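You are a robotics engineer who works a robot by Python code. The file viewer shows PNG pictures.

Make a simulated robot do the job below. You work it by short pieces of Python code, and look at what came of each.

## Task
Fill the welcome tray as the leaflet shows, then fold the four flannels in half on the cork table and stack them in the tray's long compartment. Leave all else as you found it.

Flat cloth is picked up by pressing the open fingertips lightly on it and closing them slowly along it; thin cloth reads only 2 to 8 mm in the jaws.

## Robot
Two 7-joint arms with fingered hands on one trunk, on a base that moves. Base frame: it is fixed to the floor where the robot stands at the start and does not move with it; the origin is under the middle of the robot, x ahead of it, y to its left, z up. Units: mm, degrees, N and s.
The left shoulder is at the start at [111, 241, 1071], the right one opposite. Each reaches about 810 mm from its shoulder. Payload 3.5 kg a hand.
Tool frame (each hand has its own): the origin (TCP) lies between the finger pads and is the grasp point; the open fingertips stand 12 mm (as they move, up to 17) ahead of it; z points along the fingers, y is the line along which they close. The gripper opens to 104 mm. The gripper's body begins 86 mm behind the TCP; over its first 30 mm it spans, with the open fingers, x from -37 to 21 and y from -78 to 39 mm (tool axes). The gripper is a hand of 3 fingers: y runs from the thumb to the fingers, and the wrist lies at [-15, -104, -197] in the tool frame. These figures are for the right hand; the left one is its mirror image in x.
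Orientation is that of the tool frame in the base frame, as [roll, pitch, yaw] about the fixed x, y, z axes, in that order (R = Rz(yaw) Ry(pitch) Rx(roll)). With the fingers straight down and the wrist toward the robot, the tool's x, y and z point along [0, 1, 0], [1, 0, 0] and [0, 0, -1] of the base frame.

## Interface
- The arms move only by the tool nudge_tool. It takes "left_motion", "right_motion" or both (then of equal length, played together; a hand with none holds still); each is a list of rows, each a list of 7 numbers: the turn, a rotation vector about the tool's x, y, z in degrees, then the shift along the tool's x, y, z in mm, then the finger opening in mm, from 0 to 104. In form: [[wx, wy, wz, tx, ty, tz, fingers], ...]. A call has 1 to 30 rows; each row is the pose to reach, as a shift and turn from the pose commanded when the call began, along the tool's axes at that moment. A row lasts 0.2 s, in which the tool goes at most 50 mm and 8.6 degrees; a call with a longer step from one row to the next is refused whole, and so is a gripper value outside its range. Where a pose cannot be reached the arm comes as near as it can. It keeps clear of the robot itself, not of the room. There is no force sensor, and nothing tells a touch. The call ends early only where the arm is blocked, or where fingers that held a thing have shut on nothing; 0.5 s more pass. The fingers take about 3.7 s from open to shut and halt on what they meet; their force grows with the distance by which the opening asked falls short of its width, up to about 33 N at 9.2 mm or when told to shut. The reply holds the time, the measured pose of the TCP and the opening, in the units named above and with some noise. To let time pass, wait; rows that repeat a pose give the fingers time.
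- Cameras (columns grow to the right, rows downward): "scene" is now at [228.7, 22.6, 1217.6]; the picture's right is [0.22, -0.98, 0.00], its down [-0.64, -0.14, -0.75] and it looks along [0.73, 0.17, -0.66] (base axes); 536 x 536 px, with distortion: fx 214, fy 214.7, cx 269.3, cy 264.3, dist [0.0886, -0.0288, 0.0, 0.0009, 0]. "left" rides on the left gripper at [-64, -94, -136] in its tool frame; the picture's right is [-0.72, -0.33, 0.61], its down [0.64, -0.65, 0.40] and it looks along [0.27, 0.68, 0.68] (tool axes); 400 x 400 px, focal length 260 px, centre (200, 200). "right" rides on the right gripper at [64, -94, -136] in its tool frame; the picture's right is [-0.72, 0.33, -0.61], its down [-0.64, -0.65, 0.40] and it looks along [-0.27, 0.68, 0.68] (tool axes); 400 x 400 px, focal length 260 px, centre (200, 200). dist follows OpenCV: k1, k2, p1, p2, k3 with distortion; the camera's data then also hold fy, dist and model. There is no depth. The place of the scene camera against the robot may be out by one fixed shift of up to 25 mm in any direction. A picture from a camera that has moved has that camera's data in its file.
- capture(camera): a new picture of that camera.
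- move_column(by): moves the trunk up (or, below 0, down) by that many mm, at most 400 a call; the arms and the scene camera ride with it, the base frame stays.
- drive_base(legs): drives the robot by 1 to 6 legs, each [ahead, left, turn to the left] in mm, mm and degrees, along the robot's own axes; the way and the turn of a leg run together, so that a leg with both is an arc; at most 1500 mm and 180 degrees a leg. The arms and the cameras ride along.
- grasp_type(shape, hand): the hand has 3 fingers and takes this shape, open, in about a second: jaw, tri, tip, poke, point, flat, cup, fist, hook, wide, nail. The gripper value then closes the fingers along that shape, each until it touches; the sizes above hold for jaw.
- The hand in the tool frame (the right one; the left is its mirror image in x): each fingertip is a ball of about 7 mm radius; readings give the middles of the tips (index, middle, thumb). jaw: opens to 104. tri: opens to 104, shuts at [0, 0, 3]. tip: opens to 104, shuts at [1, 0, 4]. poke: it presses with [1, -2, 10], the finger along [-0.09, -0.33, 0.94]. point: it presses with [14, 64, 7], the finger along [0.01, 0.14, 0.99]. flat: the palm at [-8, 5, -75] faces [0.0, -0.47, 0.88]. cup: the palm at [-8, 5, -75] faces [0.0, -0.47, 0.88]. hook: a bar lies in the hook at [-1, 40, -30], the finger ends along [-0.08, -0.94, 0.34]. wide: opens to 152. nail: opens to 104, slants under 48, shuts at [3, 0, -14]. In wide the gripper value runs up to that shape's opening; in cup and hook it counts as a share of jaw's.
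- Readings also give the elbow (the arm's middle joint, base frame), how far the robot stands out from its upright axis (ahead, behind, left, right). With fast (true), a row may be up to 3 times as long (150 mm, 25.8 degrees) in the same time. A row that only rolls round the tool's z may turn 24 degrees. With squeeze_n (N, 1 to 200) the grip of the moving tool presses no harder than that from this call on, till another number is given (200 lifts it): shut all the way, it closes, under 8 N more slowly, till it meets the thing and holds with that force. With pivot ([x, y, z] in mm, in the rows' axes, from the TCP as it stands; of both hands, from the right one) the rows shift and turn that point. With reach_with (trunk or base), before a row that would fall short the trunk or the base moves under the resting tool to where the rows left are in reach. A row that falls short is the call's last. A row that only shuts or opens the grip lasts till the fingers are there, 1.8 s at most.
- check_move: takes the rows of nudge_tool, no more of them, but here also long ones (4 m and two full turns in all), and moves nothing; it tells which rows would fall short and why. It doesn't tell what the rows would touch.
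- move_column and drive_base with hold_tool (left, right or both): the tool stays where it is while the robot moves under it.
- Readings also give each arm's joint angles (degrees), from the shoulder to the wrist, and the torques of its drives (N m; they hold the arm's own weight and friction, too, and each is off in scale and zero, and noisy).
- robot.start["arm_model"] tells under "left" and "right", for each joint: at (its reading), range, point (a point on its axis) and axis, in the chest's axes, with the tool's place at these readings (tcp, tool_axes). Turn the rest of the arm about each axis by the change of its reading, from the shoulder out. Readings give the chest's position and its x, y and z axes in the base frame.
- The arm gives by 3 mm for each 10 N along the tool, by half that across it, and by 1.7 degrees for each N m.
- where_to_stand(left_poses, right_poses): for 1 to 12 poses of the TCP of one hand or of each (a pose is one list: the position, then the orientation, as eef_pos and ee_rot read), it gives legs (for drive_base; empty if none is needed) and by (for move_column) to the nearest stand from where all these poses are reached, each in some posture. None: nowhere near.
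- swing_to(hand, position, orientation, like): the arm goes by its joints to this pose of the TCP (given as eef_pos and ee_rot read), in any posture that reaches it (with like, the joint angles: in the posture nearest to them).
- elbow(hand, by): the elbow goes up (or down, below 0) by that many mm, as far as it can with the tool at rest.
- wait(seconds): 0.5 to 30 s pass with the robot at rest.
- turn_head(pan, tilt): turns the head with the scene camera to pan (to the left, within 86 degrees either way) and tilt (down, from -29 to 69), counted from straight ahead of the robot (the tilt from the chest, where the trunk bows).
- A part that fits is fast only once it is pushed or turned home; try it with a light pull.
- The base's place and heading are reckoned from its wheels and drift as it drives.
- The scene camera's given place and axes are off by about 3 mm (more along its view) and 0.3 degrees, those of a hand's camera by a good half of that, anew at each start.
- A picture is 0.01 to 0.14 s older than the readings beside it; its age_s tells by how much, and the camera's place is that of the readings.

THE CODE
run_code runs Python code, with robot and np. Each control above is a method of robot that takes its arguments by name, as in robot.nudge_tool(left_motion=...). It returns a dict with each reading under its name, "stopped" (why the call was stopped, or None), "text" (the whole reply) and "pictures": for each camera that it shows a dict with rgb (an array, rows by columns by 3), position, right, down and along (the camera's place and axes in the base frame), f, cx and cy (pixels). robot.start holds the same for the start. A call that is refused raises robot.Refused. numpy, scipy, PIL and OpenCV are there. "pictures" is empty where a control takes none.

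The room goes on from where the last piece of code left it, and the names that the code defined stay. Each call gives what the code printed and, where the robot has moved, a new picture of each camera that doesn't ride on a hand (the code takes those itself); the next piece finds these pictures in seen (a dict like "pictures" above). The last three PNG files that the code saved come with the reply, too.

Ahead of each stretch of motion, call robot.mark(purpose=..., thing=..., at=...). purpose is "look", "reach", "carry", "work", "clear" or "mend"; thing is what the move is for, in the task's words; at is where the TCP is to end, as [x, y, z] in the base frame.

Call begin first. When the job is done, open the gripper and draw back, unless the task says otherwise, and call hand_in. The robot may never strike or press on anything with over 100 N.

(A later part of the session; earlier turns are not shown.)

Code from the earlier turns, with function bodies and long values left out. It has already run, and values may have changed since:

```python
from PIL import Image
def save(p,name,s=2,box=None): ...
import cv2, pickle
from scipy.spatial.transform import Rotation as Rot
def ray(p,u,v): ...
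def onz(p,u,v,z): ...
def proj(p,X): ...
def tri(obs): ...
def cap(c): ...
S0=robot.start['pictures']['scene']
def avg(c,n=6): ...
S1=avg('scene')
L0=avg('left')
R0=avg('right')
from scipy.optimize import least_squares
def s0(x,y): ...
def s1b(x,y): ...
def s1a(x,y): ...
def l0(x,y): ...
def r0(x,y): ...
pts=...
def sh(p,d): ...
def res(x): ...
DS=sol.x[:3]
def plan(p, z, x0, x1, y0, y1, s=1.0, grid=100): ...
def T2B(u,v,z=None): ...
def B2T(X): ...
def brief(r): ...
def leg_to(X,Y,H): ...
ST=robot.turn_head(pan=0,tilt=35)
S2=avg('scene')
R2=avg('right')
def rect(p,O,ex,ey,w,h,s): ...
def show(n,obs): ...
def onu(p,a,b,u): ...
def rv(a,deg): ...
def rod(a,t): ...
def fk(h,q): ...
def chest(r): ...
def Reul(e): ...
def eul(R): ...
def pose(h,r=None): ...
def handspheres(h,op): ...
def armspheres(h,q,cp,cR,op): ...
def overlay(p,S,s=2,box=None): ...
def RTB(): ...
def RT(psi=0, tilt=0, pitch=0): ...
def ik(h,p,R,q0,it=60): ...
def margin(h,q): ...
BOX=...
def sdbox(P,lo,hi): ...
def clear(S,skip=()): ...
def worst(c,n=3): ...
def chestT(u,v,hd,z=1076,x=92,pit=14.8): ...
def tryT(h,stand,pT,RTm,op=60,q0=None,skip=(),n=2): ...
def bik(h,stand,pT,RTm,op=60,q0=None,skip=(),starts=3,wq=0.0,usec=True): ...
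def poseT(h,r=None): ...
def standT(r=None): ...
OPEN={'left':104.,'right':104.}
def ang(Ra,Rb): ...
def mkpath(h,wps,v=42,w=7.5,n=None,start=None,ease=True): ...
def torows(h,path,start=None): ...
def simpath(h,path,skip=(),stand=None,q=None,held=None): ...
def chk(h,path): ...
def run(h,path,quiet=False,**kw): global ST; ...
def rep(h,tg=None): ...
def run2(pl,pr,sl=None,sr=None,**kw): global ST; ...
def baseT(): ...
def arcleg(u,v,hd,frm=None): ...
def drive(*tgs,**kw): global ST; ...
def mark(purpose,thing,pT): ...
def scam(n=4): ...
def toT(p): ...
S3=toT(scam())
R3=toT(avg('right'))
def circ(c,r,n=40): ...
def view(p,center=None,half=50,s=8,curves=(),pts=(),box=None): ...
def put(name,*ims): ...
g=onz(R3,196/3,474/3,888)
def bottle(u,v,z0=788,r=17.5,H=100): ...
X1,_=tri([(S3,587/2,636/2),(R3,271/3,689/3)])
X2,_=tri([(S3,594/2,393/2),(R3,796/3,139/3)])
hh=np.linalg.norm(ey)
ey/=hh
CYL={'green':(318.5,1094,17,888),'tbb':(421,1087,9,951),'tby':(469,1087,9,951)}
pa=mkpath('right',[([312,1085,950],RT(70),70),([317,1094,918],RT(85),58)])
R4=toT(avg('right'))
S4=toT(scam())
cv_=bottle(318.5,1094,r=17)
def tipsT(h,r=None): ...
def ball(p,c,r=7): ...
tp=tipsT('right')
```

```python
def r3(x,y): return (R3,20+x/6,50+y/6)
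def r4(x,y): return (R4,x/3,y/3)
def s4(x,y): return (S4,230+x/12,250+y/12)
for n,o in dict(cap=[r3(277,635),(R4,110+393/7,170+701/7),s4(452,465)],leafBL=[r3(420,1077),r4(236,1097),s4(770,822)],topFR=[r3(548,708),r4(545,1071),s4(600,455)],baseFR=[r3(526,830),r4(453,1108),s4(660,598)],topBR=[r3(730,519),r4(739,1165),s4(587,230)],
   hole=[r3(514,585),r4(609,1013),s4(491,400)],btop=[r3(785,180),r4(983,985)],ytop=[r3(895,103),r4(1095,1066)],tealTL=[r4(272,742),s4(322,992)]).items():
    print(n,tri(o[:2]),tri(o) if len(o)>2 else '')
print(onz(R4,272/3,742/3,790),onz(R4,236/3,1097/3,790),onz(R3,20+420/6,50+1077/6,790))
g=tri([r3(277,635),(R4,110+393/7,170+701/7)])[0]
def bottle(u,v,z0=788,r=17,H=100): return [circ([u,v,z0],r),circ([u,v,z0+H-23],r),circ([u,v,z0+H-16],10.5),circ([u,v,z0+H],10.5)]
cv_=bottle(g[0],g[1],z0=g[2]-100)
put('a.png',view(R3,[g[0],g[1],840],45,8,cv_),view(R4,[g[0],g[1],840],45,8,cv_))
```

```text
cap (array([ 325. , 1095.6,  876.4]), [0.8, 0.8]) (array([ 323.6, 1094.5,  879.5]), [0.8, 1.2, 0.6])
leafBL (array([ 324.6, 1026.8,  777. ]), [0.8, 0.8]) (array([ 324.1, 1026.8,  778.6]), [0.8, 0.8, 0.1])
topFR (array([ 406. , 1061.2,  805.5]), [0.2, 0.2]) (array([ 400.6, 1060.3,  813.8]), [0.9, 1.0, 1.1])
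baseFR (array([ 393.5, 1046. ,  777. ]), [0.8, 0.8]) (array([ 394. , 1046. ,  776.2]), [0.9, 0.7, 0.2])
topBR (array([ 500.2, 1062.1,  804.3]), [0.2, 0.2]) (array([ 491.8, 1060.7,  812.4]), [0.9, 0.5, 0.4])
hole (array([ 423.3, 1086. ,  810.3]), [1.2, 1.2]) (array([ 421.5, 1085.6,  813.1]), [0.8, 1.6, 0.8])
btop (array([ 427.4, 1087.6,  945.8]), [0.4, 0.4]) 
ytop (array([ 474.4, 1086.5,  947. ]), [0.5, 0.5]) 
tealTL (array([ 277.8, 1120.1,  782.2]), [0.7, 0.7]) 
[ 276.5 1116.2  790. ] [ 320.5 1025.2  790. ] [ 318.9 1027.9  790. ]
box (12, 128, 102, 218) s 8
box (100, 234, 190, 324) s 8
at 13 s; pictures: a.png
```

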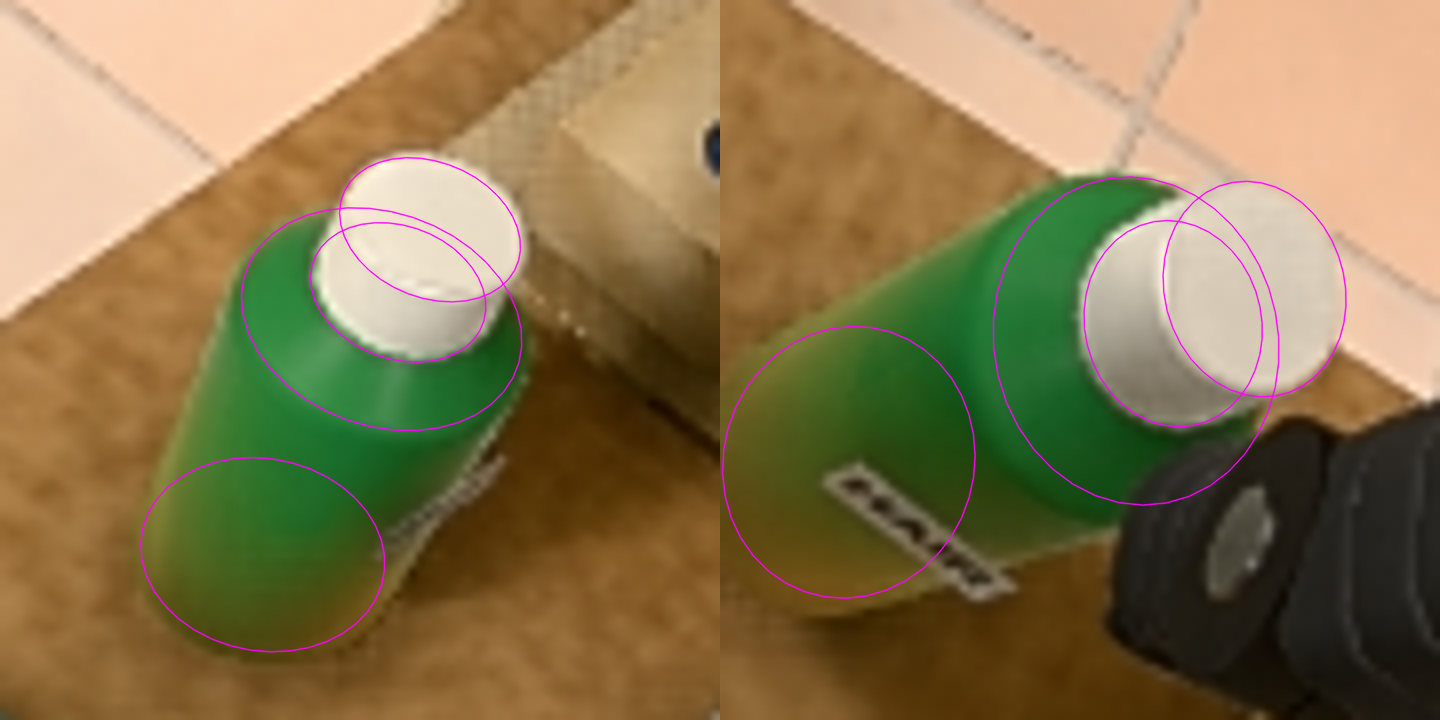

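```python
def rawT(p,hd=None):
    q=toT(p);return q
def unshift(pT,hd):
    q=dict(pT);q['position']=pT['position']-RTB().T@rv([0,0,1],hd)@DS;return q
PIC={}  # name:(cam,stand,rawT pic, heading in T)
PIC['S0']=('scene',0,toT(S0),-8);PIC['S1']=('scene',0,toT(S1),-8);PIC['L0']=('left',0,toT(L0),-8);PIC['R0']=('right',0,toT(R0),-8)
PIC['S2']=('scene',1,toT(S2),0);PIC['R2']=('right',1,toT(R2),0)
PIC['S4']=('scene',2,unshift(S4,8.0),0);PIC['R3']=('right',2,R3,0);PIC['R4']=('right',2,R4,0)
nm={id(S0):'S0',id(S1):'S1',id(L0):'L0',id(R0):'R0',id(R3):'R3',id(R4):'R4',id(S4):'S4',id(S2):'S2',id(R2):'R2'}
def N(o): return [(nm[id(p)],u,v) for p,u,v in o]
PT={}  # name:(obs, height above table or None)
names=['purTR','redBL','redBR','redTL','redTR','purTL','purBL','crTR','crBR','rwhite','ryellow','rpink','rty','rtb','leafTR','pinktop']
for n,(o,t) in zip(names,pts): PT[n]=[N(o),2 if t else None]
PT['redTR'][0]+=[('S2',957/2,559/2),('R2',1005/3,993/3)];PT['purTL'][0]+=[('R2',1030/3,1013/3)]
PT['leafTR'][0]+=[('R2',1127/3,410/3)]
PT['tealTL']=[[('S2',416/2,561/2),('R2',20/3,139/3)]+N([r4(272,742),s4(322,992)]),2]
PT['tealTR']=[[('S2',574/2,560/2),('R2',423/3,490/3),('S4',724/2,666/2)],2]
PT['tealBR']=[[('S2',589/2,712/2),('R2',69/3,887/3),('S4',860/2,985/2),('L0',323/3,1008/3)],2]
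PT['crTL']=[[('S2',600/2,558/2),('R2',482/3,532/3),('S4',759/2,662/2)],2]
PT['crBL']=[[('S2',616/2,705/2),('R2',153/3,917/3),('S4',899/2,974/2),('L0',350/3,968/3)],2]
PT['leafBL']=[N([r3(420,1077),r4(236,1097),s4(770,822)])+[('R2',243/3,259/3)],None]
PT['cap']=[N([r3(277,635),(R4,110+393/7,170+701/7),s4(452,465)]),None]
PT['topFR']=[N([r3(548,708),r4(545,1071),s4(600,455)])+[('R2',20+628/8,338/8)],None]
PT['baseFR']=[N([r3(526,830),r4(453,1108),s4(660,598)]),None]
PT['hole']=[N([r3(514,585),r4(609,1013),s4(491,400)])+[('R2',20+592/8,225/8)],None]
PT['btop']=[N([r3(785,180),r4(983,985)]),None]
PT['leafTL']=[[('S4',594/2,393/2),('R3',796/3,139/3),('S2',479/2,353/2),('S1',150+374/7,165+105/7)],None]
KN=[('R4',tp[0],110+610/7,170+286/7),('R4',tp[1],110+720/7,170+381/7),('S4',tp[0],230+241/12,250+364/12),('S4',tp[2],230+644/12,250+360/12)]
CAL={'left':np.zeros(6),'right':np.zeros(6),'scene':np.zeros(6),'ds':DS.copy()}
def corr(cam,p,hd,cal=None,extra=None):
    cal=cal or CAL;c=cal[cam]+(0 if extra is None else extra);A=np.array([p['right'],p['down'],p['along']]).T
    q=dict(p);q['position']=p['position']+A@c[:3]
    if cam=='scene': q['position']=q['position']+rod(np.array([0,0,1.]),np.radians(hd))@cal['ds']
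    A=A@Rot.from_rotvec(np.radians(c[3:])).as_matrix();q['right'],q['down'],q['along']=A.T;return q
def drift(X,d,c):
    # true T point -> coordinates as reckoned at this stand
    a=np.radians(d[2]);x=X[0]-c[0];y=X[1]-c[1];return np.array([c[0]+x*np.cos(a)-y*np.sin(a)+d[0],c[1]+x*np.sin(a)+y*np.cos(a)+d[1],X[2]])
def BA(verbose=True,ref=0):
    stands=sorted({v[1] for v in PIC.values()});pn=list(PIC);qn=list(PT)
    cen={s:np.mean([v[2]['position'] for v in PIC.values() if v[1]==s],0) for s in stands}
    P0=np.array([tri([(corr(PIC[a][0],PIC[a][2],PIC[a][3]),u,v) for a,u,v in PT[n][0]])[0] for n in qn])
    def unpack(x):
        cal={'left':x[0:6],'right':x[6:12],'scene':x[12:18],'ds':x[18:21]};z=x[21];k=22
        D=x[k:k+3*len(stands)].reshape(-1,3);k+=D.size;E=x[k:k+6*len(pn)].reshape(-1,6);k+=E.size
        return cal,z,D,E,x[k:].reshape(-1,3)
    def f(x,det=False):
        cal,z,D,E,P=unpack(x);cams={n:corr(PIC[n][0],PIC[n][2],PIC[n][3],cal,E[i]) for i,n in enumerate(pn)};o=[];dd={}
        for n,X in zip(qn,P):
            for a,u,v in PT[n][0]:
                s=PIC[a][1];e=proj(cams[a],drift(X,D[stands.index(s)],cen[s]))-[u,v];o.append(e/.4);dd[n,a]=e
            if PT[n][1] is not None:o.append([(X[2]-z-PT[n][1])/.7])
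        for a,X,u,v in KN: e=proj(cams[a],X)-[u,v];o.append(e/.4);dd['kn',a,u]=e
        w=np.array([1.7,1.7,1.7,.17,.17,.17])
        o+= [cal['left']/w,cal['right']/w,cal['scene']/(w*1.8),cal['ds']/15]
        for s,d in zip(stands,D): o.append(d/(np.array([.01,.01,.001]) if s==ref else np.array([15,15,1.])))
        for n,e in zip(pn,E): o.append(e/np.array([.5,.5,.5,.06,.06,.06]))
        return dd if det else np.concatenate(o)
    x0=np.r_[CAL['left'],CAL['right'],CAL['scene'],CAL['ds'],782,np.zeros(3*len(stands)+6*len(pn)),P0.ravel()]
    so=least_squares(f,x0,loss='soft_l1',f_scale=2,max_nfev=25,x_scale='jac');cal,z,D,E,P=unpack(so.x)
    cov=np.linalg.inv(so.jac.T@so.jac)
    with np.printoptions(precision=2):
        print(cal,'z %.1f +- %.1f'%(z,cov[21,21]**.5),'drift',D)
    print('outliers',{k:v.round(1).tolist() for k,v in f(so.x,True).items() if np.abs(v).max()>.9})
    W={n:X for n,X in zip(qn,P)}
    return cal,z,W,{s:(D[i],cen[s]) for i,s in enumerate(stands)}
cal,z,W,DR=BA()
for n in W: print(n,W[n],drift(W[n],*DR[2]))
```

```text
{'left': array([-1.13, -0.58,  0.64, -0.46,  0.03, -0.07]), 'right': array([ 0.44,  0.01,  1.39, -0.07, -0.02, -0.04]), 'scene': array([ 1.3 ,  0.79,  2.41, -0.21,  0.02,  0.21]), 'ds': array([  5.73,   9.89, -14.38])} z 781.0 +- 1.2 drift [[-0.   -0.    0.  ]
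 [ 1.11  1.49  0.08]
 [ 0.12 -1.08 -0.1 ]]
outliers {}
purTR [274.   16.7 783.1] [272.3  15.3 783.1]
redBL [ 27.  554.3 783.3] [ 26.3 553.4 783.3]
redBR [ 27.7 305.8 782.3] [ 26.5 304.9 782.3]
redTL [276.5 551.8 783.2] [275.8 550.5 783.2]
redTR [278.1 304.8 784.2] [276.9 303.4 784.2]
purTL [282.6 264.  782.7] [281.3 262.6 782.7]
purBL [ 31.  275.2 782.7] [ 29.7 274.3 782.7]
crTR [273.5 585.  783.3] [272.8 583.6 783.3]
crBR [ 20.8 596.2 782.2] [ 20.1 595.3 782.2]
rwhite [363.4  58.2 813.5] [361.8  56.6 813.5]
ryellow [363.8 141.9 813.3] [362.3 140.4 813.3]
rpink [458.2 102.5 810.9] [456.7 100.9 810.9]
rty [440.4  29.9 808.9] [438.7  28.3 808.9]
rtb [470.2  60.4 812.4] [468.5  58.7 812.4]
leafTR [ 456.9  602.8 1044.3] [ 456.3  601.1 1044.3]
pinktop [559.9 502.9 884.2] [559.1 501.1 884.2]
tealTL [ 277.6 1121.3  783.2] [ 277.8 1119.9  783.2]
tealTR [278.4 873.  782.7] [278.2 871.6 782.7]
tealBR [ 26.3 875.4 782.3] [ 26.1 874.4 782.3]
crTL [283.9 831.6 782.9] [283.6 830.2 782.9]
crBL [ 31.5 846.3 783.3] [ 31.3 845.4 783.3]
leafBL [ 324.1 1028.1  778.7] [ 324.2 1026.7  778.7]
cap [ 322.8 1095.2  880.4] [ 323.  1093.7  880.4]
topFR [ 399.9 1061.5  814.3] [ 400.  1059.9  814.3]
baseFR [ 391.8 1047.3  779.4] [ 392.  1045.7  779.4]
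hole [ 418.8 1086.   815.4] [ 419.  1084.4  815.4]
btop [ 420.7 1086.9  949.6] [ 420.9 1085.3  949.6]
leafTL [ 476.4 1022.  1042.2] [ 476.5 1020.3 1042.2]
at 13 s; pictures: none, as the robot has not moved
```

```python
CAL=cal;ZT=780.
BOX['table']=([0,0,740],[615,1140,780]);BOX['plate']=([315,600,780],[500,1032,784]);BOX['trayblock']=([315,0,780],[495,275,812]);BOX['traylong']=([315,275,780],[495,585,840])
LA=np.array([321,0,780.]);LD=np.array([149,0,263.]);LL=np.linalg.norm(LD);LD/=LL;LN=np.array([LD[2],0,-LD[0]])
RAW={}
def pic(c,n=4):
    p=toT(avg(c,n));q=corr(c,p,baseT()[2]);q['raw']=p;q['hd']=baseT()[2];q['cam']=c;return q
def grip(h,op,n=1,sq=None,start=None):
    global ST
    kw={} if sq is None else {'squeeze_n':sq}
    ST=robot.nudge_tool(**{h+'_motion':[[0,0,0,0,0,0,op]]*n},**kw);OPEN[h]=op;rep(h);print(' tips',ST[h+'_fingertips'])
del CYL['green']
pa=mkpath('right',[([321,1093.7,890],RT(85),58),([321,1093.7,843],RT(85),54,20)])
run('right',pa)
grip('right',0,1,15)
R5=pic('right');S5=pic('scene')
cv_=bottle(323,1093.7,780,17.5)
put('a.png',view(R5,box=(0,0,400,400),s=2.5,curves=cv_),view(S5,[323,1094,850],50,6,cv_))
```

```text
t 14.3 right stopped None T [ 321.2 1093.   843. ] open 54.1 q [91.2, 11.0, -69.1, 60.4, 93.1, -70.4, -41.9] chest [-200.6 1082.1 1075. ] ('err', array([ 0.2, -0.7, -0. ]), np.float64(0.32))
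t 16.2 right stopped None T [ 321.3 1092.7  842.6] open 28.6 q [91.2, 11.0, -69.1, 60.4, 93.0, -70.4, -41.9] chest [-200.5 1082.1 1075. ] 
 tips [[5.8, 19.4, 4.2], [-11.3, 20.5, 4.0], [0.1, -24.0, 3.9]]
box (0, 0, 400, 400) s 2.5
box (217, 248, 317, 348) s 6
at 16 s; pictures: scene, a.png
```

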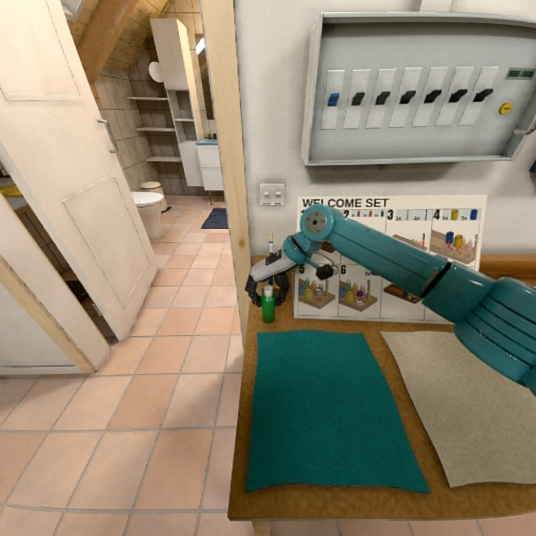

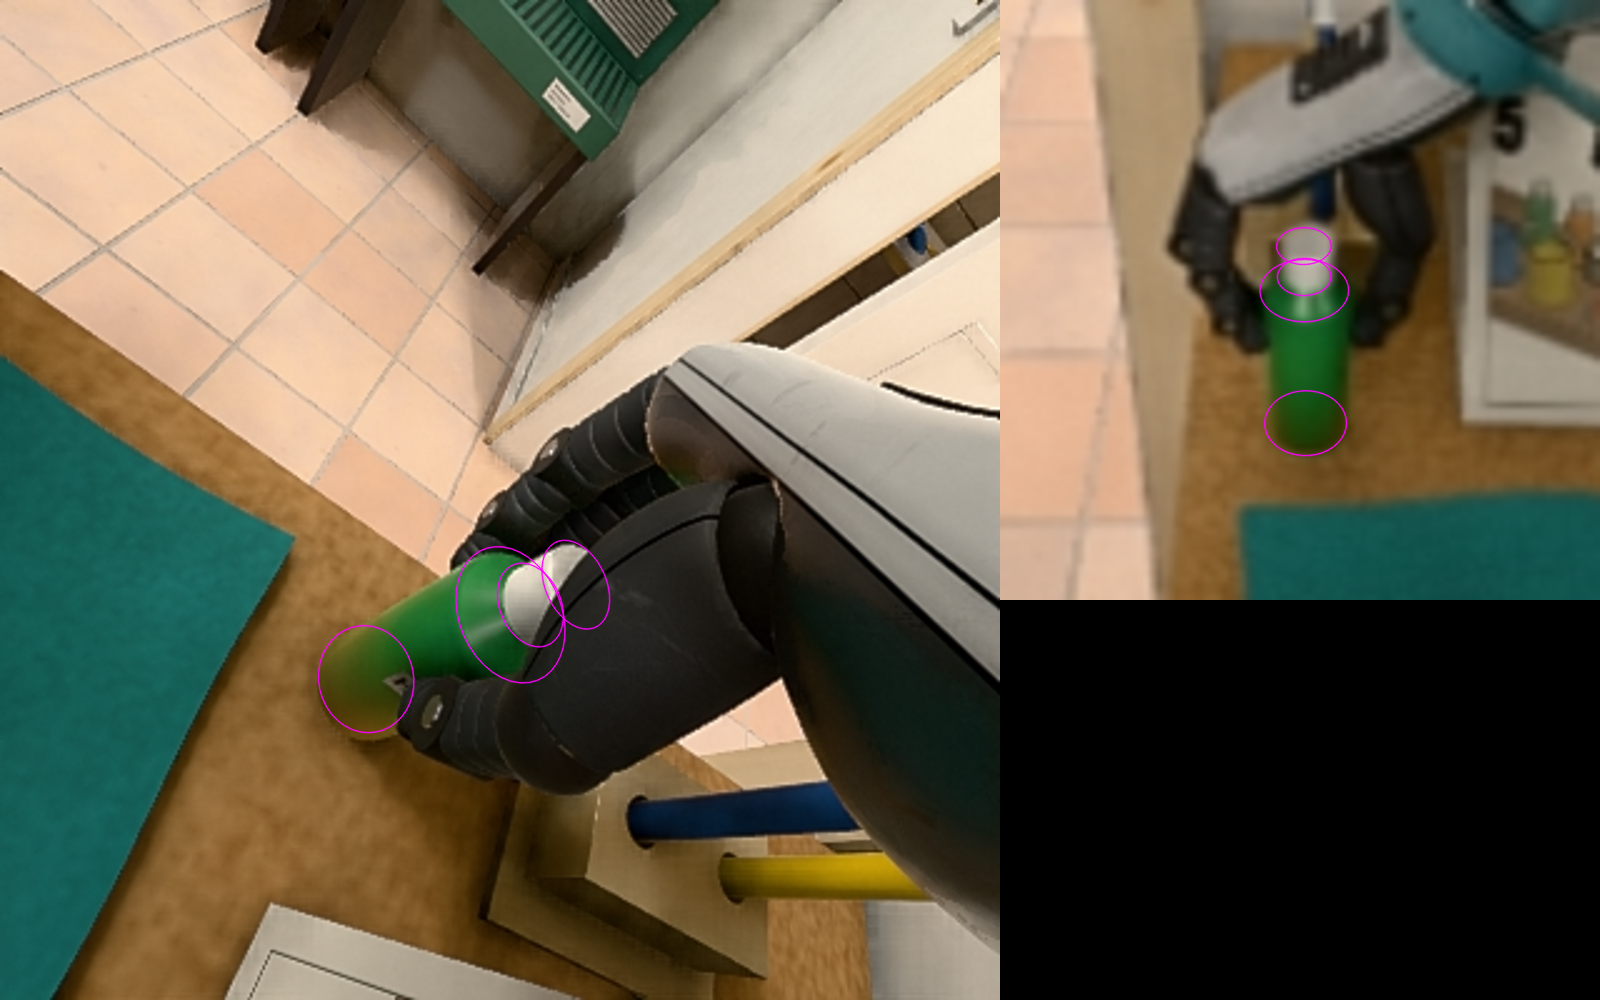

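```python
def heldcyl(h,c,z0,z1,r):
    p,R=poseT(h);zs=np.linspace(z0+r*.7,z1-r*.7,5);return np.c_[(np.c_[np.full(5,c[0]),np.full(5,c[1]),zs]-p)@R,np.full(5,r)]
HELD=heldcyl('right',(323.8,1093),780,880,18)
pa=mkpath('right',[([318,1092,885],RT(85),0,30),([280,1040,920],RT(60),0),([240,905,925],RT(0),0)])
simpath('right',[(a,b,30) for a,b,c in pa],held=HELD);chk('right',pa)
mark('carry','green bottle',[458,222,850])
run('right',pa)
if not ST['stopped'] and ST['right_opening']>20:
    drive((-240,400,0))
    ST=robot.turn_head(pan=-5,tilt=35)
R6=pic('right');S6=pic('scene')
save(R6,'a.png',3);save(S6,'b.png',2)
```

```text
sim right rows 15 ikerr 0.1 margin 20 q [110.  50. -85. 124.  62. -85.  74.] [('table', 13, (0, 54)), ('leaflet', 46, (0, 54)), ('plate', 49, (0, 54)), ('tbstand', 51, (0, 54))]
 check: every row is in reach | right fingertips at the last pose, as now bent (base frame): [[642.0, 928.0, 921.0], [645.0, 912.0, 921.0], [599.0, 916.0, 922.0]]
t 19.6 right stopped None T [240.3 904.7 924.8] open 26.6 q [97.9, 48.2, -71.2, 124.0, 57.9, -92.2, 70.2] chest [-200.6 1082.1 1075.3] ('err', array([ 0.3, -0.3, -0.2]), np.float64(0.47))
t 23.6 stopped None baseT [-247.6  398.5   -0.3] L [ 64.5 933.9 948.8] R [284.9 219.5 924.6]
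at 25 s; pictures: scene, a.png, b.png
```

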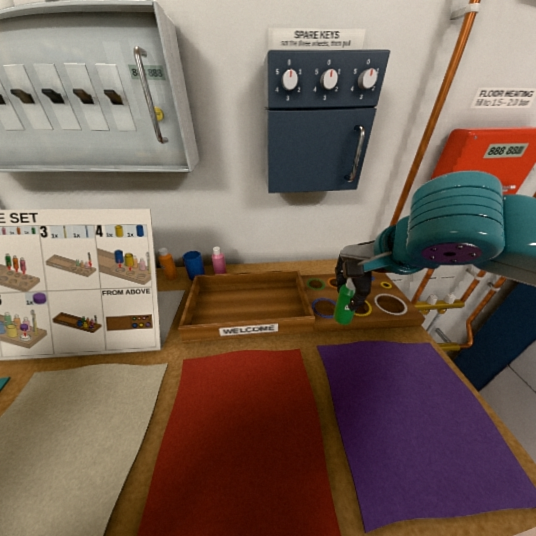

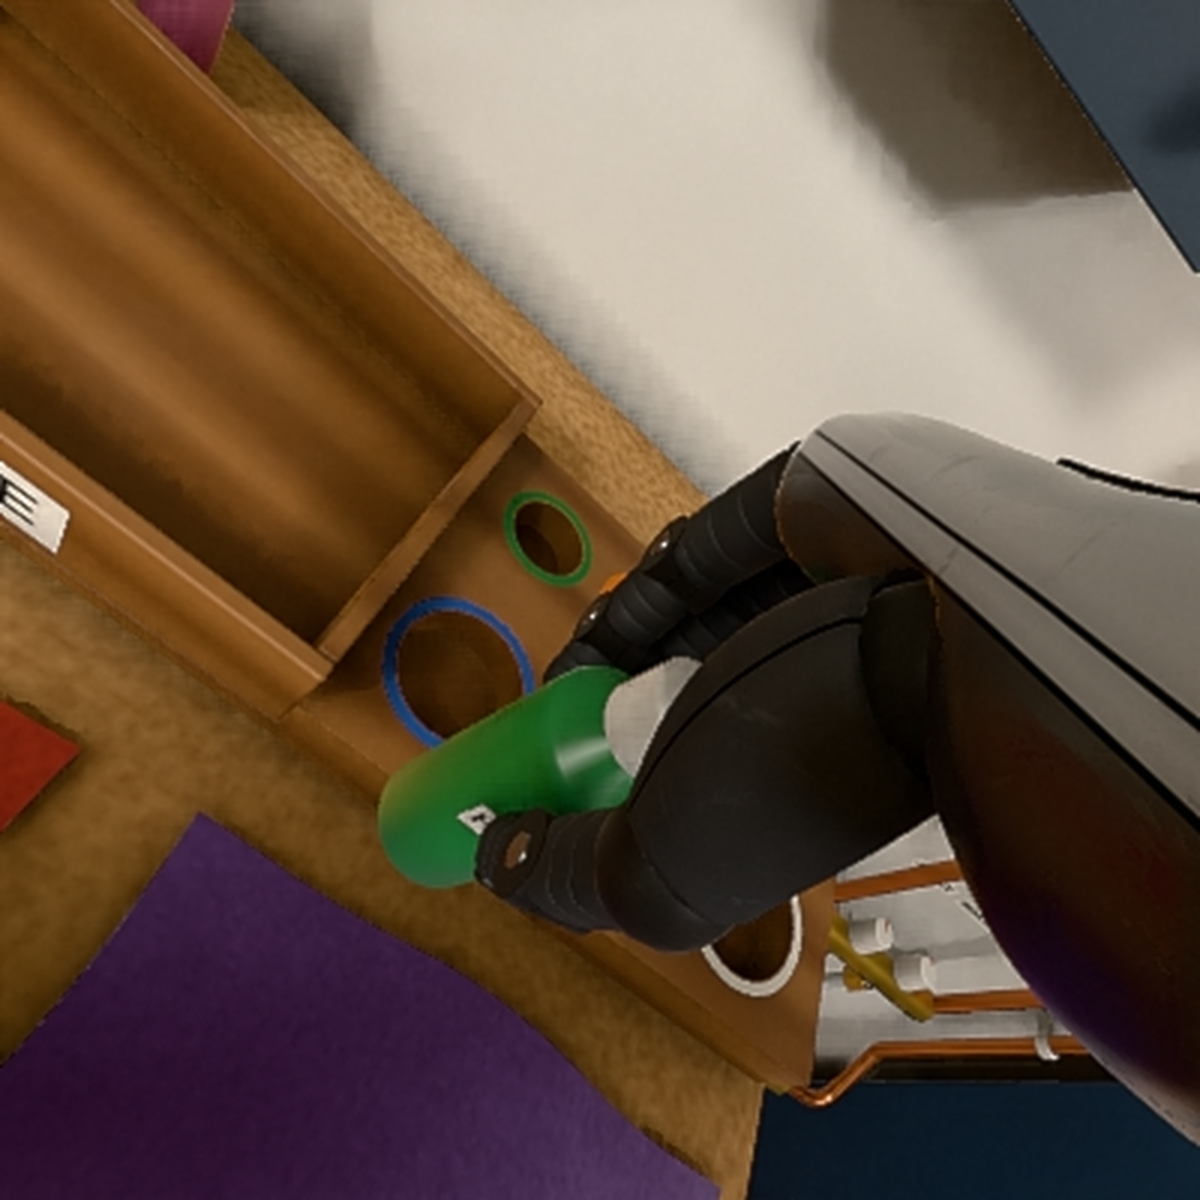

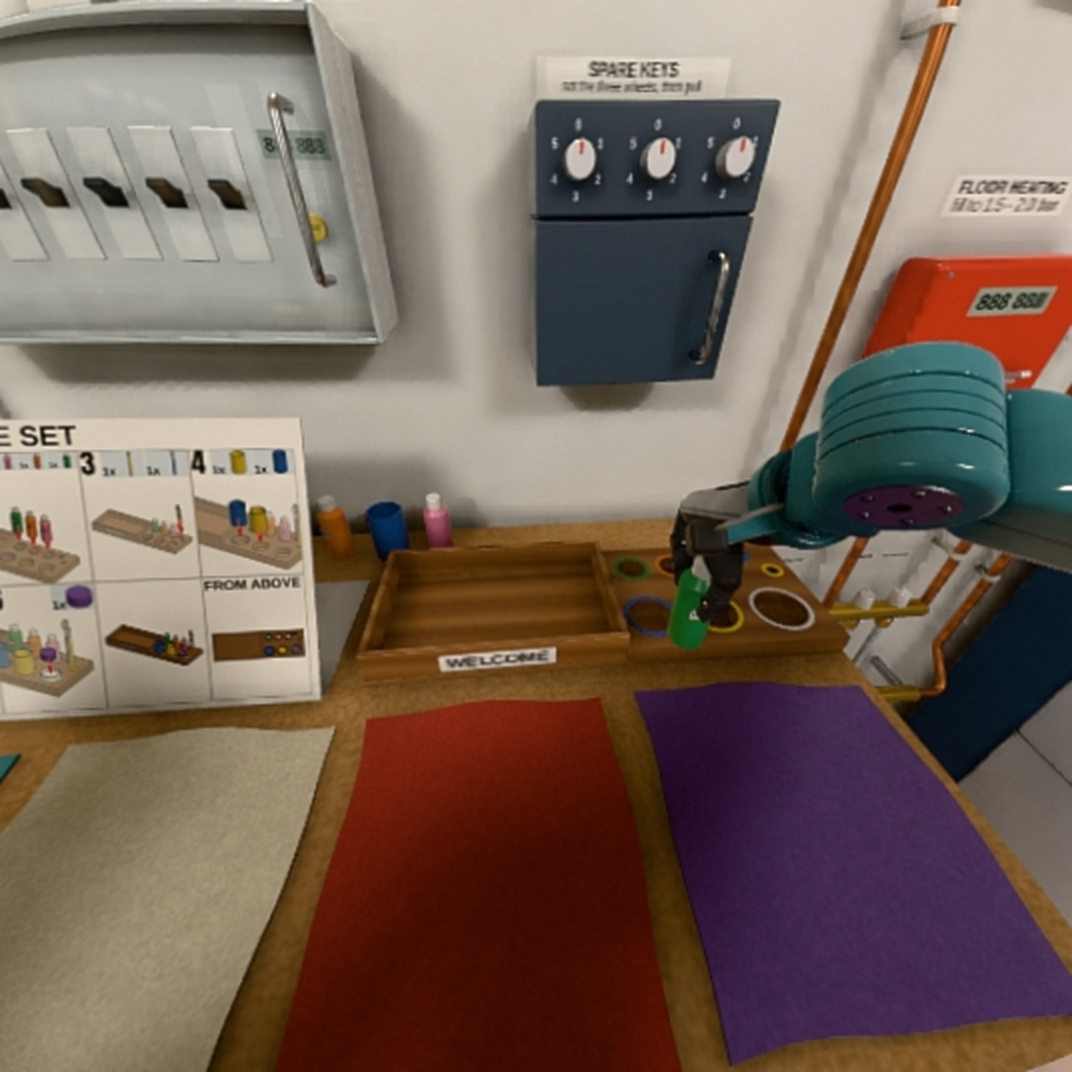

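```python
from scipy.ndimage import map_coordinates,gaussian_filter
def samp(p,uv):
    if 'lab' not in p: p['lab']=cv2.cvtColor(p['rgb'].astype(np.float32)/255,cv2.COLOR_RGB2Lab)*np.array([.7,1,1],np.float32)
    return np.stack([map_coordinates(p['lab'][...,k],[uv[...,1]-.5,uv[...,0]-.5],order=1,mode='nearest') for k in range(3)],-1)
def edgefit(model,x0,prior=None,rngs=(3,2,1.5,1.2),thr=3,mask=None):
    # model(x)-> list of (pic, Nx3 curve)
    x=np.array(x0,float)
    for rg in rngs:
        ms=[]
        for p,c in model(x):
            uv=proj(p,c);t=np.gradient(uv,axis=0);t/=np.linalg.norm(t,axis=1)[:,None]+1e-9;nn=np.c_[-t[:,1],t[:,0]]
            o=np.arange(-rg,rg+.01,.1);Q=uv[:,None]+o[None,:,None]*nn[:,None]
            g=np.linalg.norm(samp(p,Q+.6*nn[:,None])-samp(p,Q-.6*nn[:,None]),axis=-1);gm=g.max(1);k=g.argmax(1)
            w=np.maximum(g-.8*gm[:,None],0)*(np.abs(o[None]-o[k][:,None])<.9);oc=(w*o).sum(1)/(w.sum(1)+1e-9)
            H=p['rgb'].shape[0];ok=(gm>thr)&(k>0)&(k<len(o)-1)&(uv>2).all(1)&(uv<H-2).all(1)
            dark=np.minimum(np.linalg.norm(samp(p,uv+2.5*nn)*[.6,1.6,1.6],axis=1),np.linalg.norm(samp(p,uv-2.5*nn)*[.6,1.6,1.6],axis=1))<(mask or 0)
            ms.append((uv+oc[:,None]*nn,nn,ok&~dark))
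        def f(x):
            o=[((proj(p,c)-m)*nn).sum(1)[ok]/.35 for (p,c),(m,nn,ok) in zip(model(x),ms)]
            if prior is not None:o.append((x-x0)/np.array(prior)*3)
            return np.concatenate(o)
        so=least_squares(f,x,loss='cauchy');x=so.x
    print('  edgefit n',[int(m[2].sum()) for m in ms],'med px %.2f'%(np.median(np.abs(so.fun))*.35))
    return x
def ringfit(ps,c,ri,ro,zs=3,rs=3):
    return edgefit(lambda x:[(p,circ(x[:3],r,60)) for p in ps for r in (x[3],x[4])],np.r_[c,ri,ro],[20,20,zs,rs,rs],mask=14,rngs=(1.6,1.3,1))
for n,a,b in [('green',(548,538),(632,568)),('blue',(458,678),(650,616))]:
    X,e=tri([(R6,a[0]/3,a[1]/3),(S6,b[0]/2,b[1]/2)]);print(n,X,e,onz(R6,a[0]/3,a[1]/3,812))
xg=ringfit([R6],onz(R6,548/3,538/3,812),19.5,25,zs=.01);print(xg)
xb=ringfit([R6],onz(R6,458/3,678/3,812),29,35,zs=.01);print(xb)
xg2=ringfit([R6,S6],xg[:3],xg[3],xg[4],zs=10);print(xg2)
xb2=ringfit([R6,S6],xb[:3],xb[3],xb[4],zs=10);print(xb2)
def cylmodel(ps,x,parts):
    # x: bottom centre(3), lean u, lean v (mm per mm); parts: (kind,r,h0,h1)
    a=np.array([x[3],x[4],1.]);a/=np.linalg.norm(a);out=[]
    for p in ps:
        for kind,r,h0,h1 in parts:
            d=x[:3]-p['position'];d=d-a*(d@a);D=np.linalg.norm(d);e1=d/D;e2=np.cross(a,e1);s=min(r/D,.99)
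            if kind=='side':
                for sg in (1,-1): out.append((p,x[:3]+r*(-s*e1+sg*np.sqrt(1-s*s)*e2)+np.linspace(h0,h1,25)[:,None]*a))
            else:
                t={'near':np.linspace(-1.35,1.35,25)+np.pi,'far':np.linspace(-1.4,1.4,25),'full':np.linspace(0,2*np.pi,50)}[kind][:,None]
                out.append((p,x[:3]+h0*a+r*(np.cos(t)*e1+np.sin(t)*e2)))
    return out
p,R=poseT('right')
BP=lambda r:[('side',r,3,72),('near',r,1.,0),('near',10.7,84,0)]
x=edgefit(lambda x:cylmodel([R6,S6],x[:5],BP(x[5])),np.r_[p+R@[-2.5,0,63],0,0,17.5],[3,3,2,.05,.05,1],mask=14,rngs=(4,3,2,1.5));print(x,x[3:5]*57.3,'in tool',R.T@(x[:3]-p))
cm=cylmodel([R6],x[:5],BP(x[5]));cs=cylmodel([S6],x[:5],BP(x[5]))
rings=[circ(xg[:3],xg[3]),circ(xg[:3],xg[4]),circ(xb[:3],xb[3]),circ(xb[:3],xb[4])]
put('a.png',view(R6,box=(110,150,250,310),s=6,curves=[c for _,c in cm]+rings),view(S6,box=(300,265,380,335),s=10,curves=[c for _,c in cs]+rings))
```

```text
green [447.6 221.8 814.4] [0.1, 0.1] [450.2 221.3 812. ]
blue [361.9 222.  808.2] [0.4, 0.4] [359.  222.6 812. ]
  edgefit n [54, 60] med px 0.10
[451.  220.6 812.   19.1  25.1]
  edgefit n [34, 22] med px 0.16
[358.4 222.4 812.   30.2  35.8]
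  edgefit n [55, 60, 52, 59] med px 0.22
[451.3 220.5 811.7  18.9  25.3]
  edgefit n [35, 21, 29, 17] med px 0.34
[364.7 220.  802.5  31.2  37.3]
  edgefit n [23, 4, 25, 20, 25, 10, 24, 18] med px 0.15
[284.9 218.3 861.5   0.   -0.   18.2] [ 0.9 -1.6] in tool [-1.2 -0.3 63.2]
box (110, 150, 250, 310) s 6
box (300, 265, 380, 335) s 10
at 25 s; pictures: a.png
```

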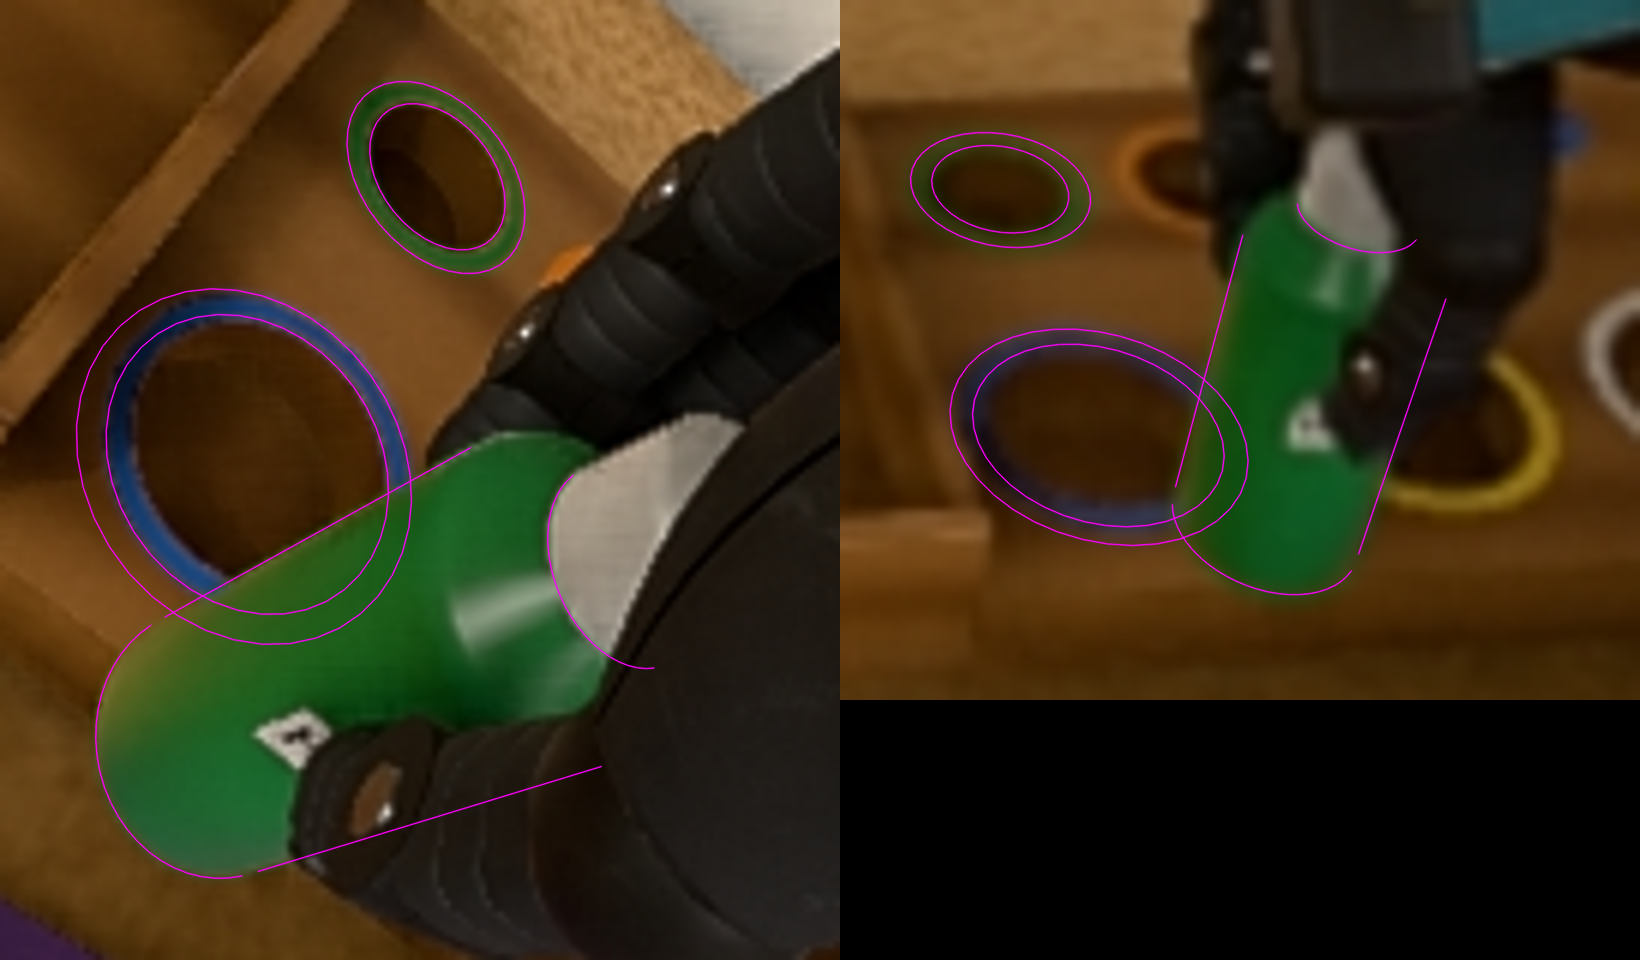

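```python
def inhand(h,x):
    p,R=poseT(h);a=np.array([x[3],x[4],1.]);a/=np.linalg.norm(a);return R.T@(x[:3]-p),R.T@a
def upright(Rn,at):
    a=Rn@at;c=np.cross(a,[0,0,1.]);return Rot.from_rotvec(c/max(1e-9,np.linalg.norm(c))*np.arcsin(np.linalg.norm(c))).as_matrix()@Rn
bt,at=inhand('right',x)
Rg=upright(RT(0),at)
def tcp_for(b,Rg,bt): return np.array(b,float)-Rg@bt
pa=mkpath('right',[(tcp_for([430,220.6,855],Rg,bt),Rg,0),(tcp_for([451,220.6,828],Rg,bt),Rg,0,25)])
simpath('right',[(a,b,30) for a,b,c in pa],held=HELD);chk('right',pa)
run('right',pa)
R7=pic('right');S7=pic('scene')
p,R=poseT('right');a=R@at
x=edgefit(lambda x:cylmodel([R7,S7],x[:5],BP(x[5])),np.r_[p+R@bt,a[:2],18.1],[2,2,1,.03,.03,.5],mask=14,rngs=(2,1.5));print(x,x[3:5]*57.3,'in tool',inhand('right',x))
cm=cylmodel([R7],x[:5],BP(x[5]));cs=cylmodel([S7],x[:5],BP(x[5]))
rings=[circ(xg[:3],xg[3]),circ(xg[:3],xg[4])]
put('a.png',view(R7,box=(90,205,220,335),s=7,curves=[c for _,c in cm]+rings),view(S7,x[:3]+[0,0,20],30,11,curves=[c for _,c in cs]+rings))
save(R7,'b.png',3)
```

```text
sim right rows 7 ikerr 0.1 margin 26 q [102.  31. -83.  80.  57. -71.  51.] [('trayblock', 11, (6, 54)), ('traylong', 37, (6, 54)), ('table', 43, (6, 54)), ('keyhandle', 77, (5, 30))]
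 check: every row is in reach | right fingertips at the last pose, as now bent (base frame): [[946.0, 283.0, 887.0], [948.0, 268.0, 888.0], [903.0, 272.0, 888.0]]
t 26.5 right stopped None T [450.5 223.2 890.9] open 26.6 q [97.0, 30.1, -74.4, 79.6, 52.2, -75.0, 48.4] chest [-155.2  399.5 1076. ] ('err', array([ 0.4, -0.2, -0.3]), np.float64(0.26))
  edgefit n [22, 3, 8, 19, 25, 11, 25, 12] med px 0.23
[451.2 221.  827.5   0.   -0.   18. ] [ 0.2 -0.6] in tool (array([-0.8, -0.6, 63.4]), array([-0.,  0., -1.]))
box (90, 205, 220, 335) s 7
box (287, 244, 347, 304) s 11
at 27 s; pictures: scene, a.png, b.png
```

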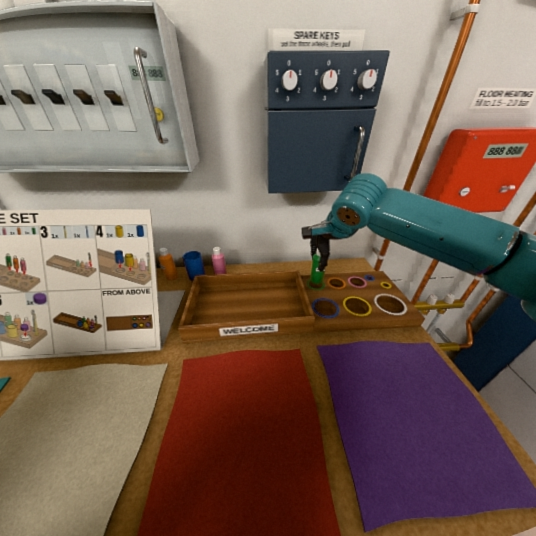

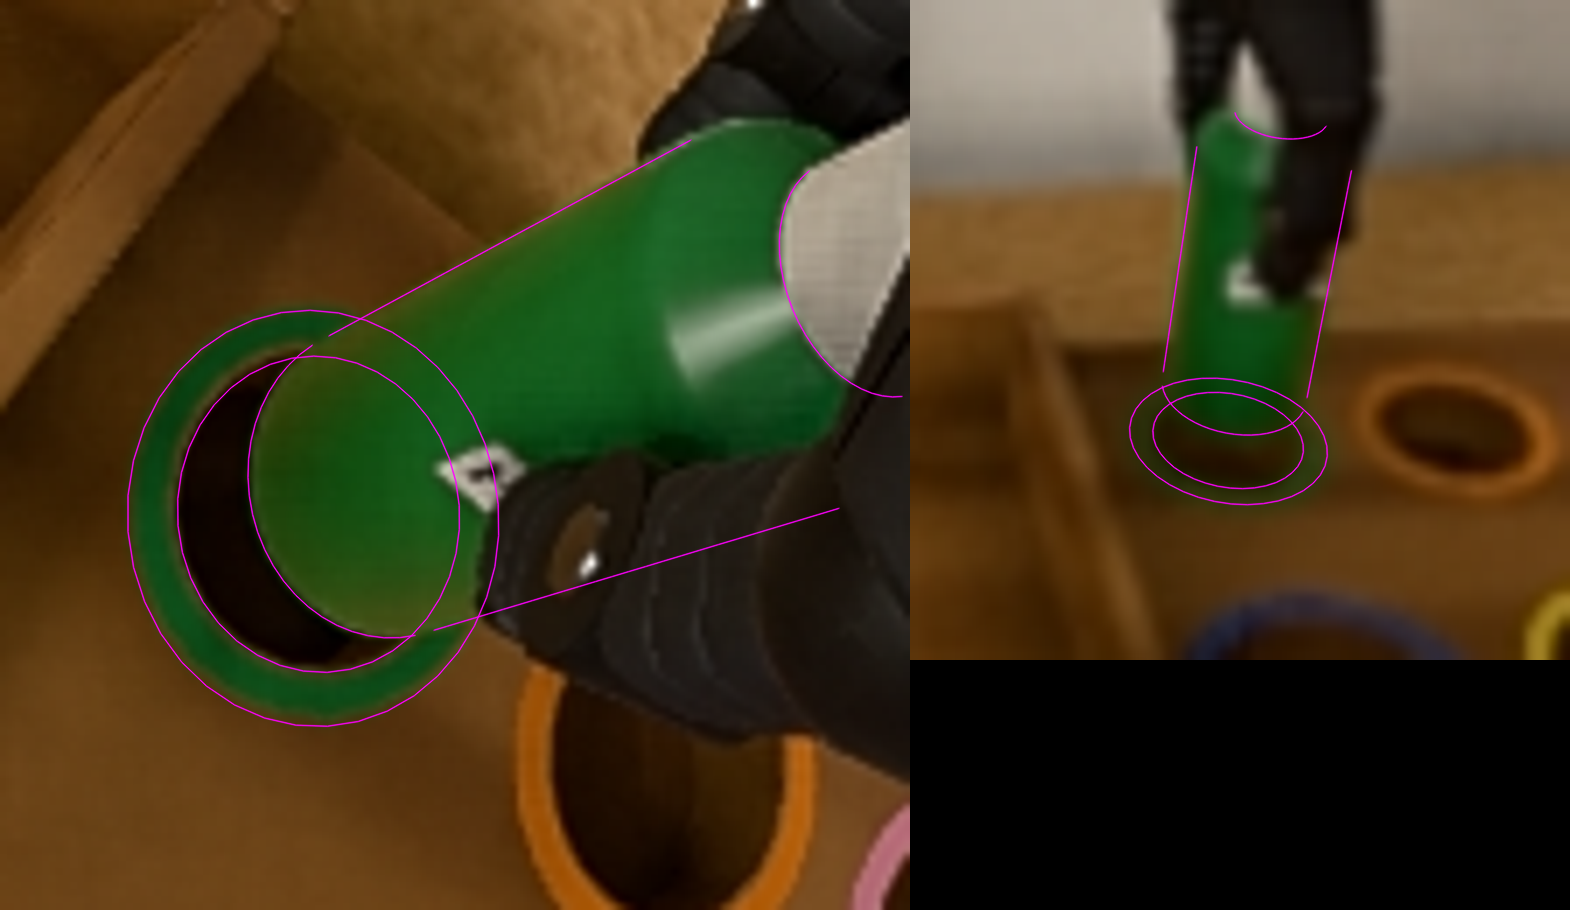

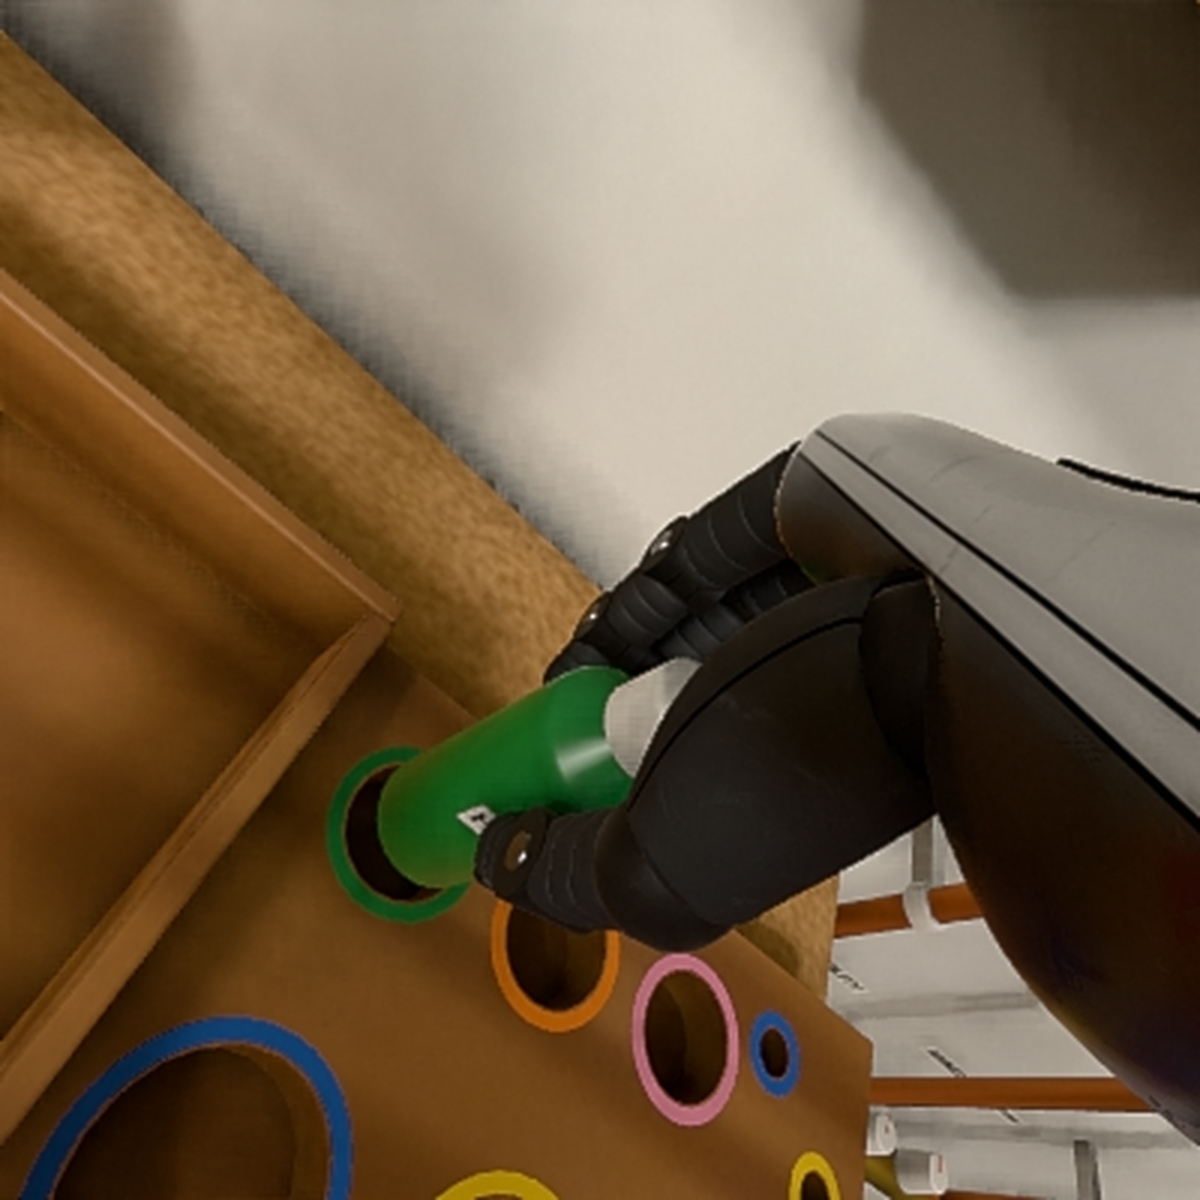

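```python
def arc(c,r,a0,a1,n=40):
    a=np.radians(np.linspace(a0,a1,n));return np.c_[c[0]+r*np.cos(a),c[1]+r*np.sin(a),np.full(n,c[2])]
xg=edgefit(lambda x:[(R6,circ(x[:3],x[3],60)),(R6,circ(x[:3],x[4],60)),(R7,arc(x[:3],x[3],50,225)),(R7,arc(x[:3],x[4],50,225))],np.r_[451,221,812,19.1,25.1],[20,20,20,3,3],rngs=(1.8,1.3,1));print('green',xg)
RING={'green':xg}
for n,(a,b),ri,ro in [('orange',(555,950),19.1,25.1),('pink',(685,1040),19.1,25.1),('tblue',(775,1053),7,13)]:
    c=onz(R7,a/3,b/3,xg[2]);xx=ringfit([R7],c,ri,ro,zs=.01,rs=1);print(n,xx,ringfit([R7,S7],xx[:3],xx[3],xx[4],zs=10));RING[n]=xx
for n,c,ri,ro in [('blue',(360,222.6),25.5,31.5),('yellow',(360,140.5),25.5,31.5),('white',(360,57),28,34),('tyellow',(435,28),7,13)]:
    xx=edgefit(lambda x:[(p,circ(x[:3],r,60)) for p in (S7,R7) for r in (x[3],x[4])],np.r_[c,xg[2],ri,ro],[20,20,.5,3,3],rngs=(2.2,1.6,1.2,1));print(n,xx);RING[n]=xx
rings=[circ(v[:3],r) for v in RING.values() for r in v[3:]]
put('a.png',view(R7,box=(0,220,320,400),s=5,curves=rings))
put('b.png',view(S7,box=(295,260,430,335),s=11,curves=rings))
```

```text
edgefit n [60, 60, 40, 40] med px 0.11
green [452.1 220.4 811.   19.4  25. ]
  edgefit n [24, 36] med px 0.10
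  edgefit n [23, 36, 57, 34] med px 0.20
orange [451.8 160.3 811.   19.4  25.1] [451.7 160.6 811.4  19.3  25.2]
  edgefit n [50, 57] med px 0.11
  edgefit n [50, 57, 60, 51] med px 0.15
pink [451.4 100.2 811.   19.7  25.1] [451.7  99.7 810.3  19.7  25.3]
  edgefit n [35, 60] med px 0.10
  edgefit n [35, 60, 0, 60] med px 0.14
tblue [465.1  58.  811.    7.7  13.6] [465.4  57.4 810.4   7.7  13.7]
  edgefit n [60, 60, 3, 23] med px 0.13
blue [360.9 221.3 811.2  25.4  34.1]
  edgefit n [60, 60, 0, 0] med px 0.10
yellow [360.7 141.1 811.   26.6  26.6]
  edgefit n [60, 60, 0, 0] med px 0.09
white [359.7  57.6 811.   29.9  29.9]
  edgefit n [57, 46, 27, 29] med px 0.18
tyellow [431.   28.1 810.8   7.5  13.3]
box (0, 220, 320, 400) s 5
box (295, 260, 430, 335) s 11
at 27 s; pictures: a.png, b.png
```

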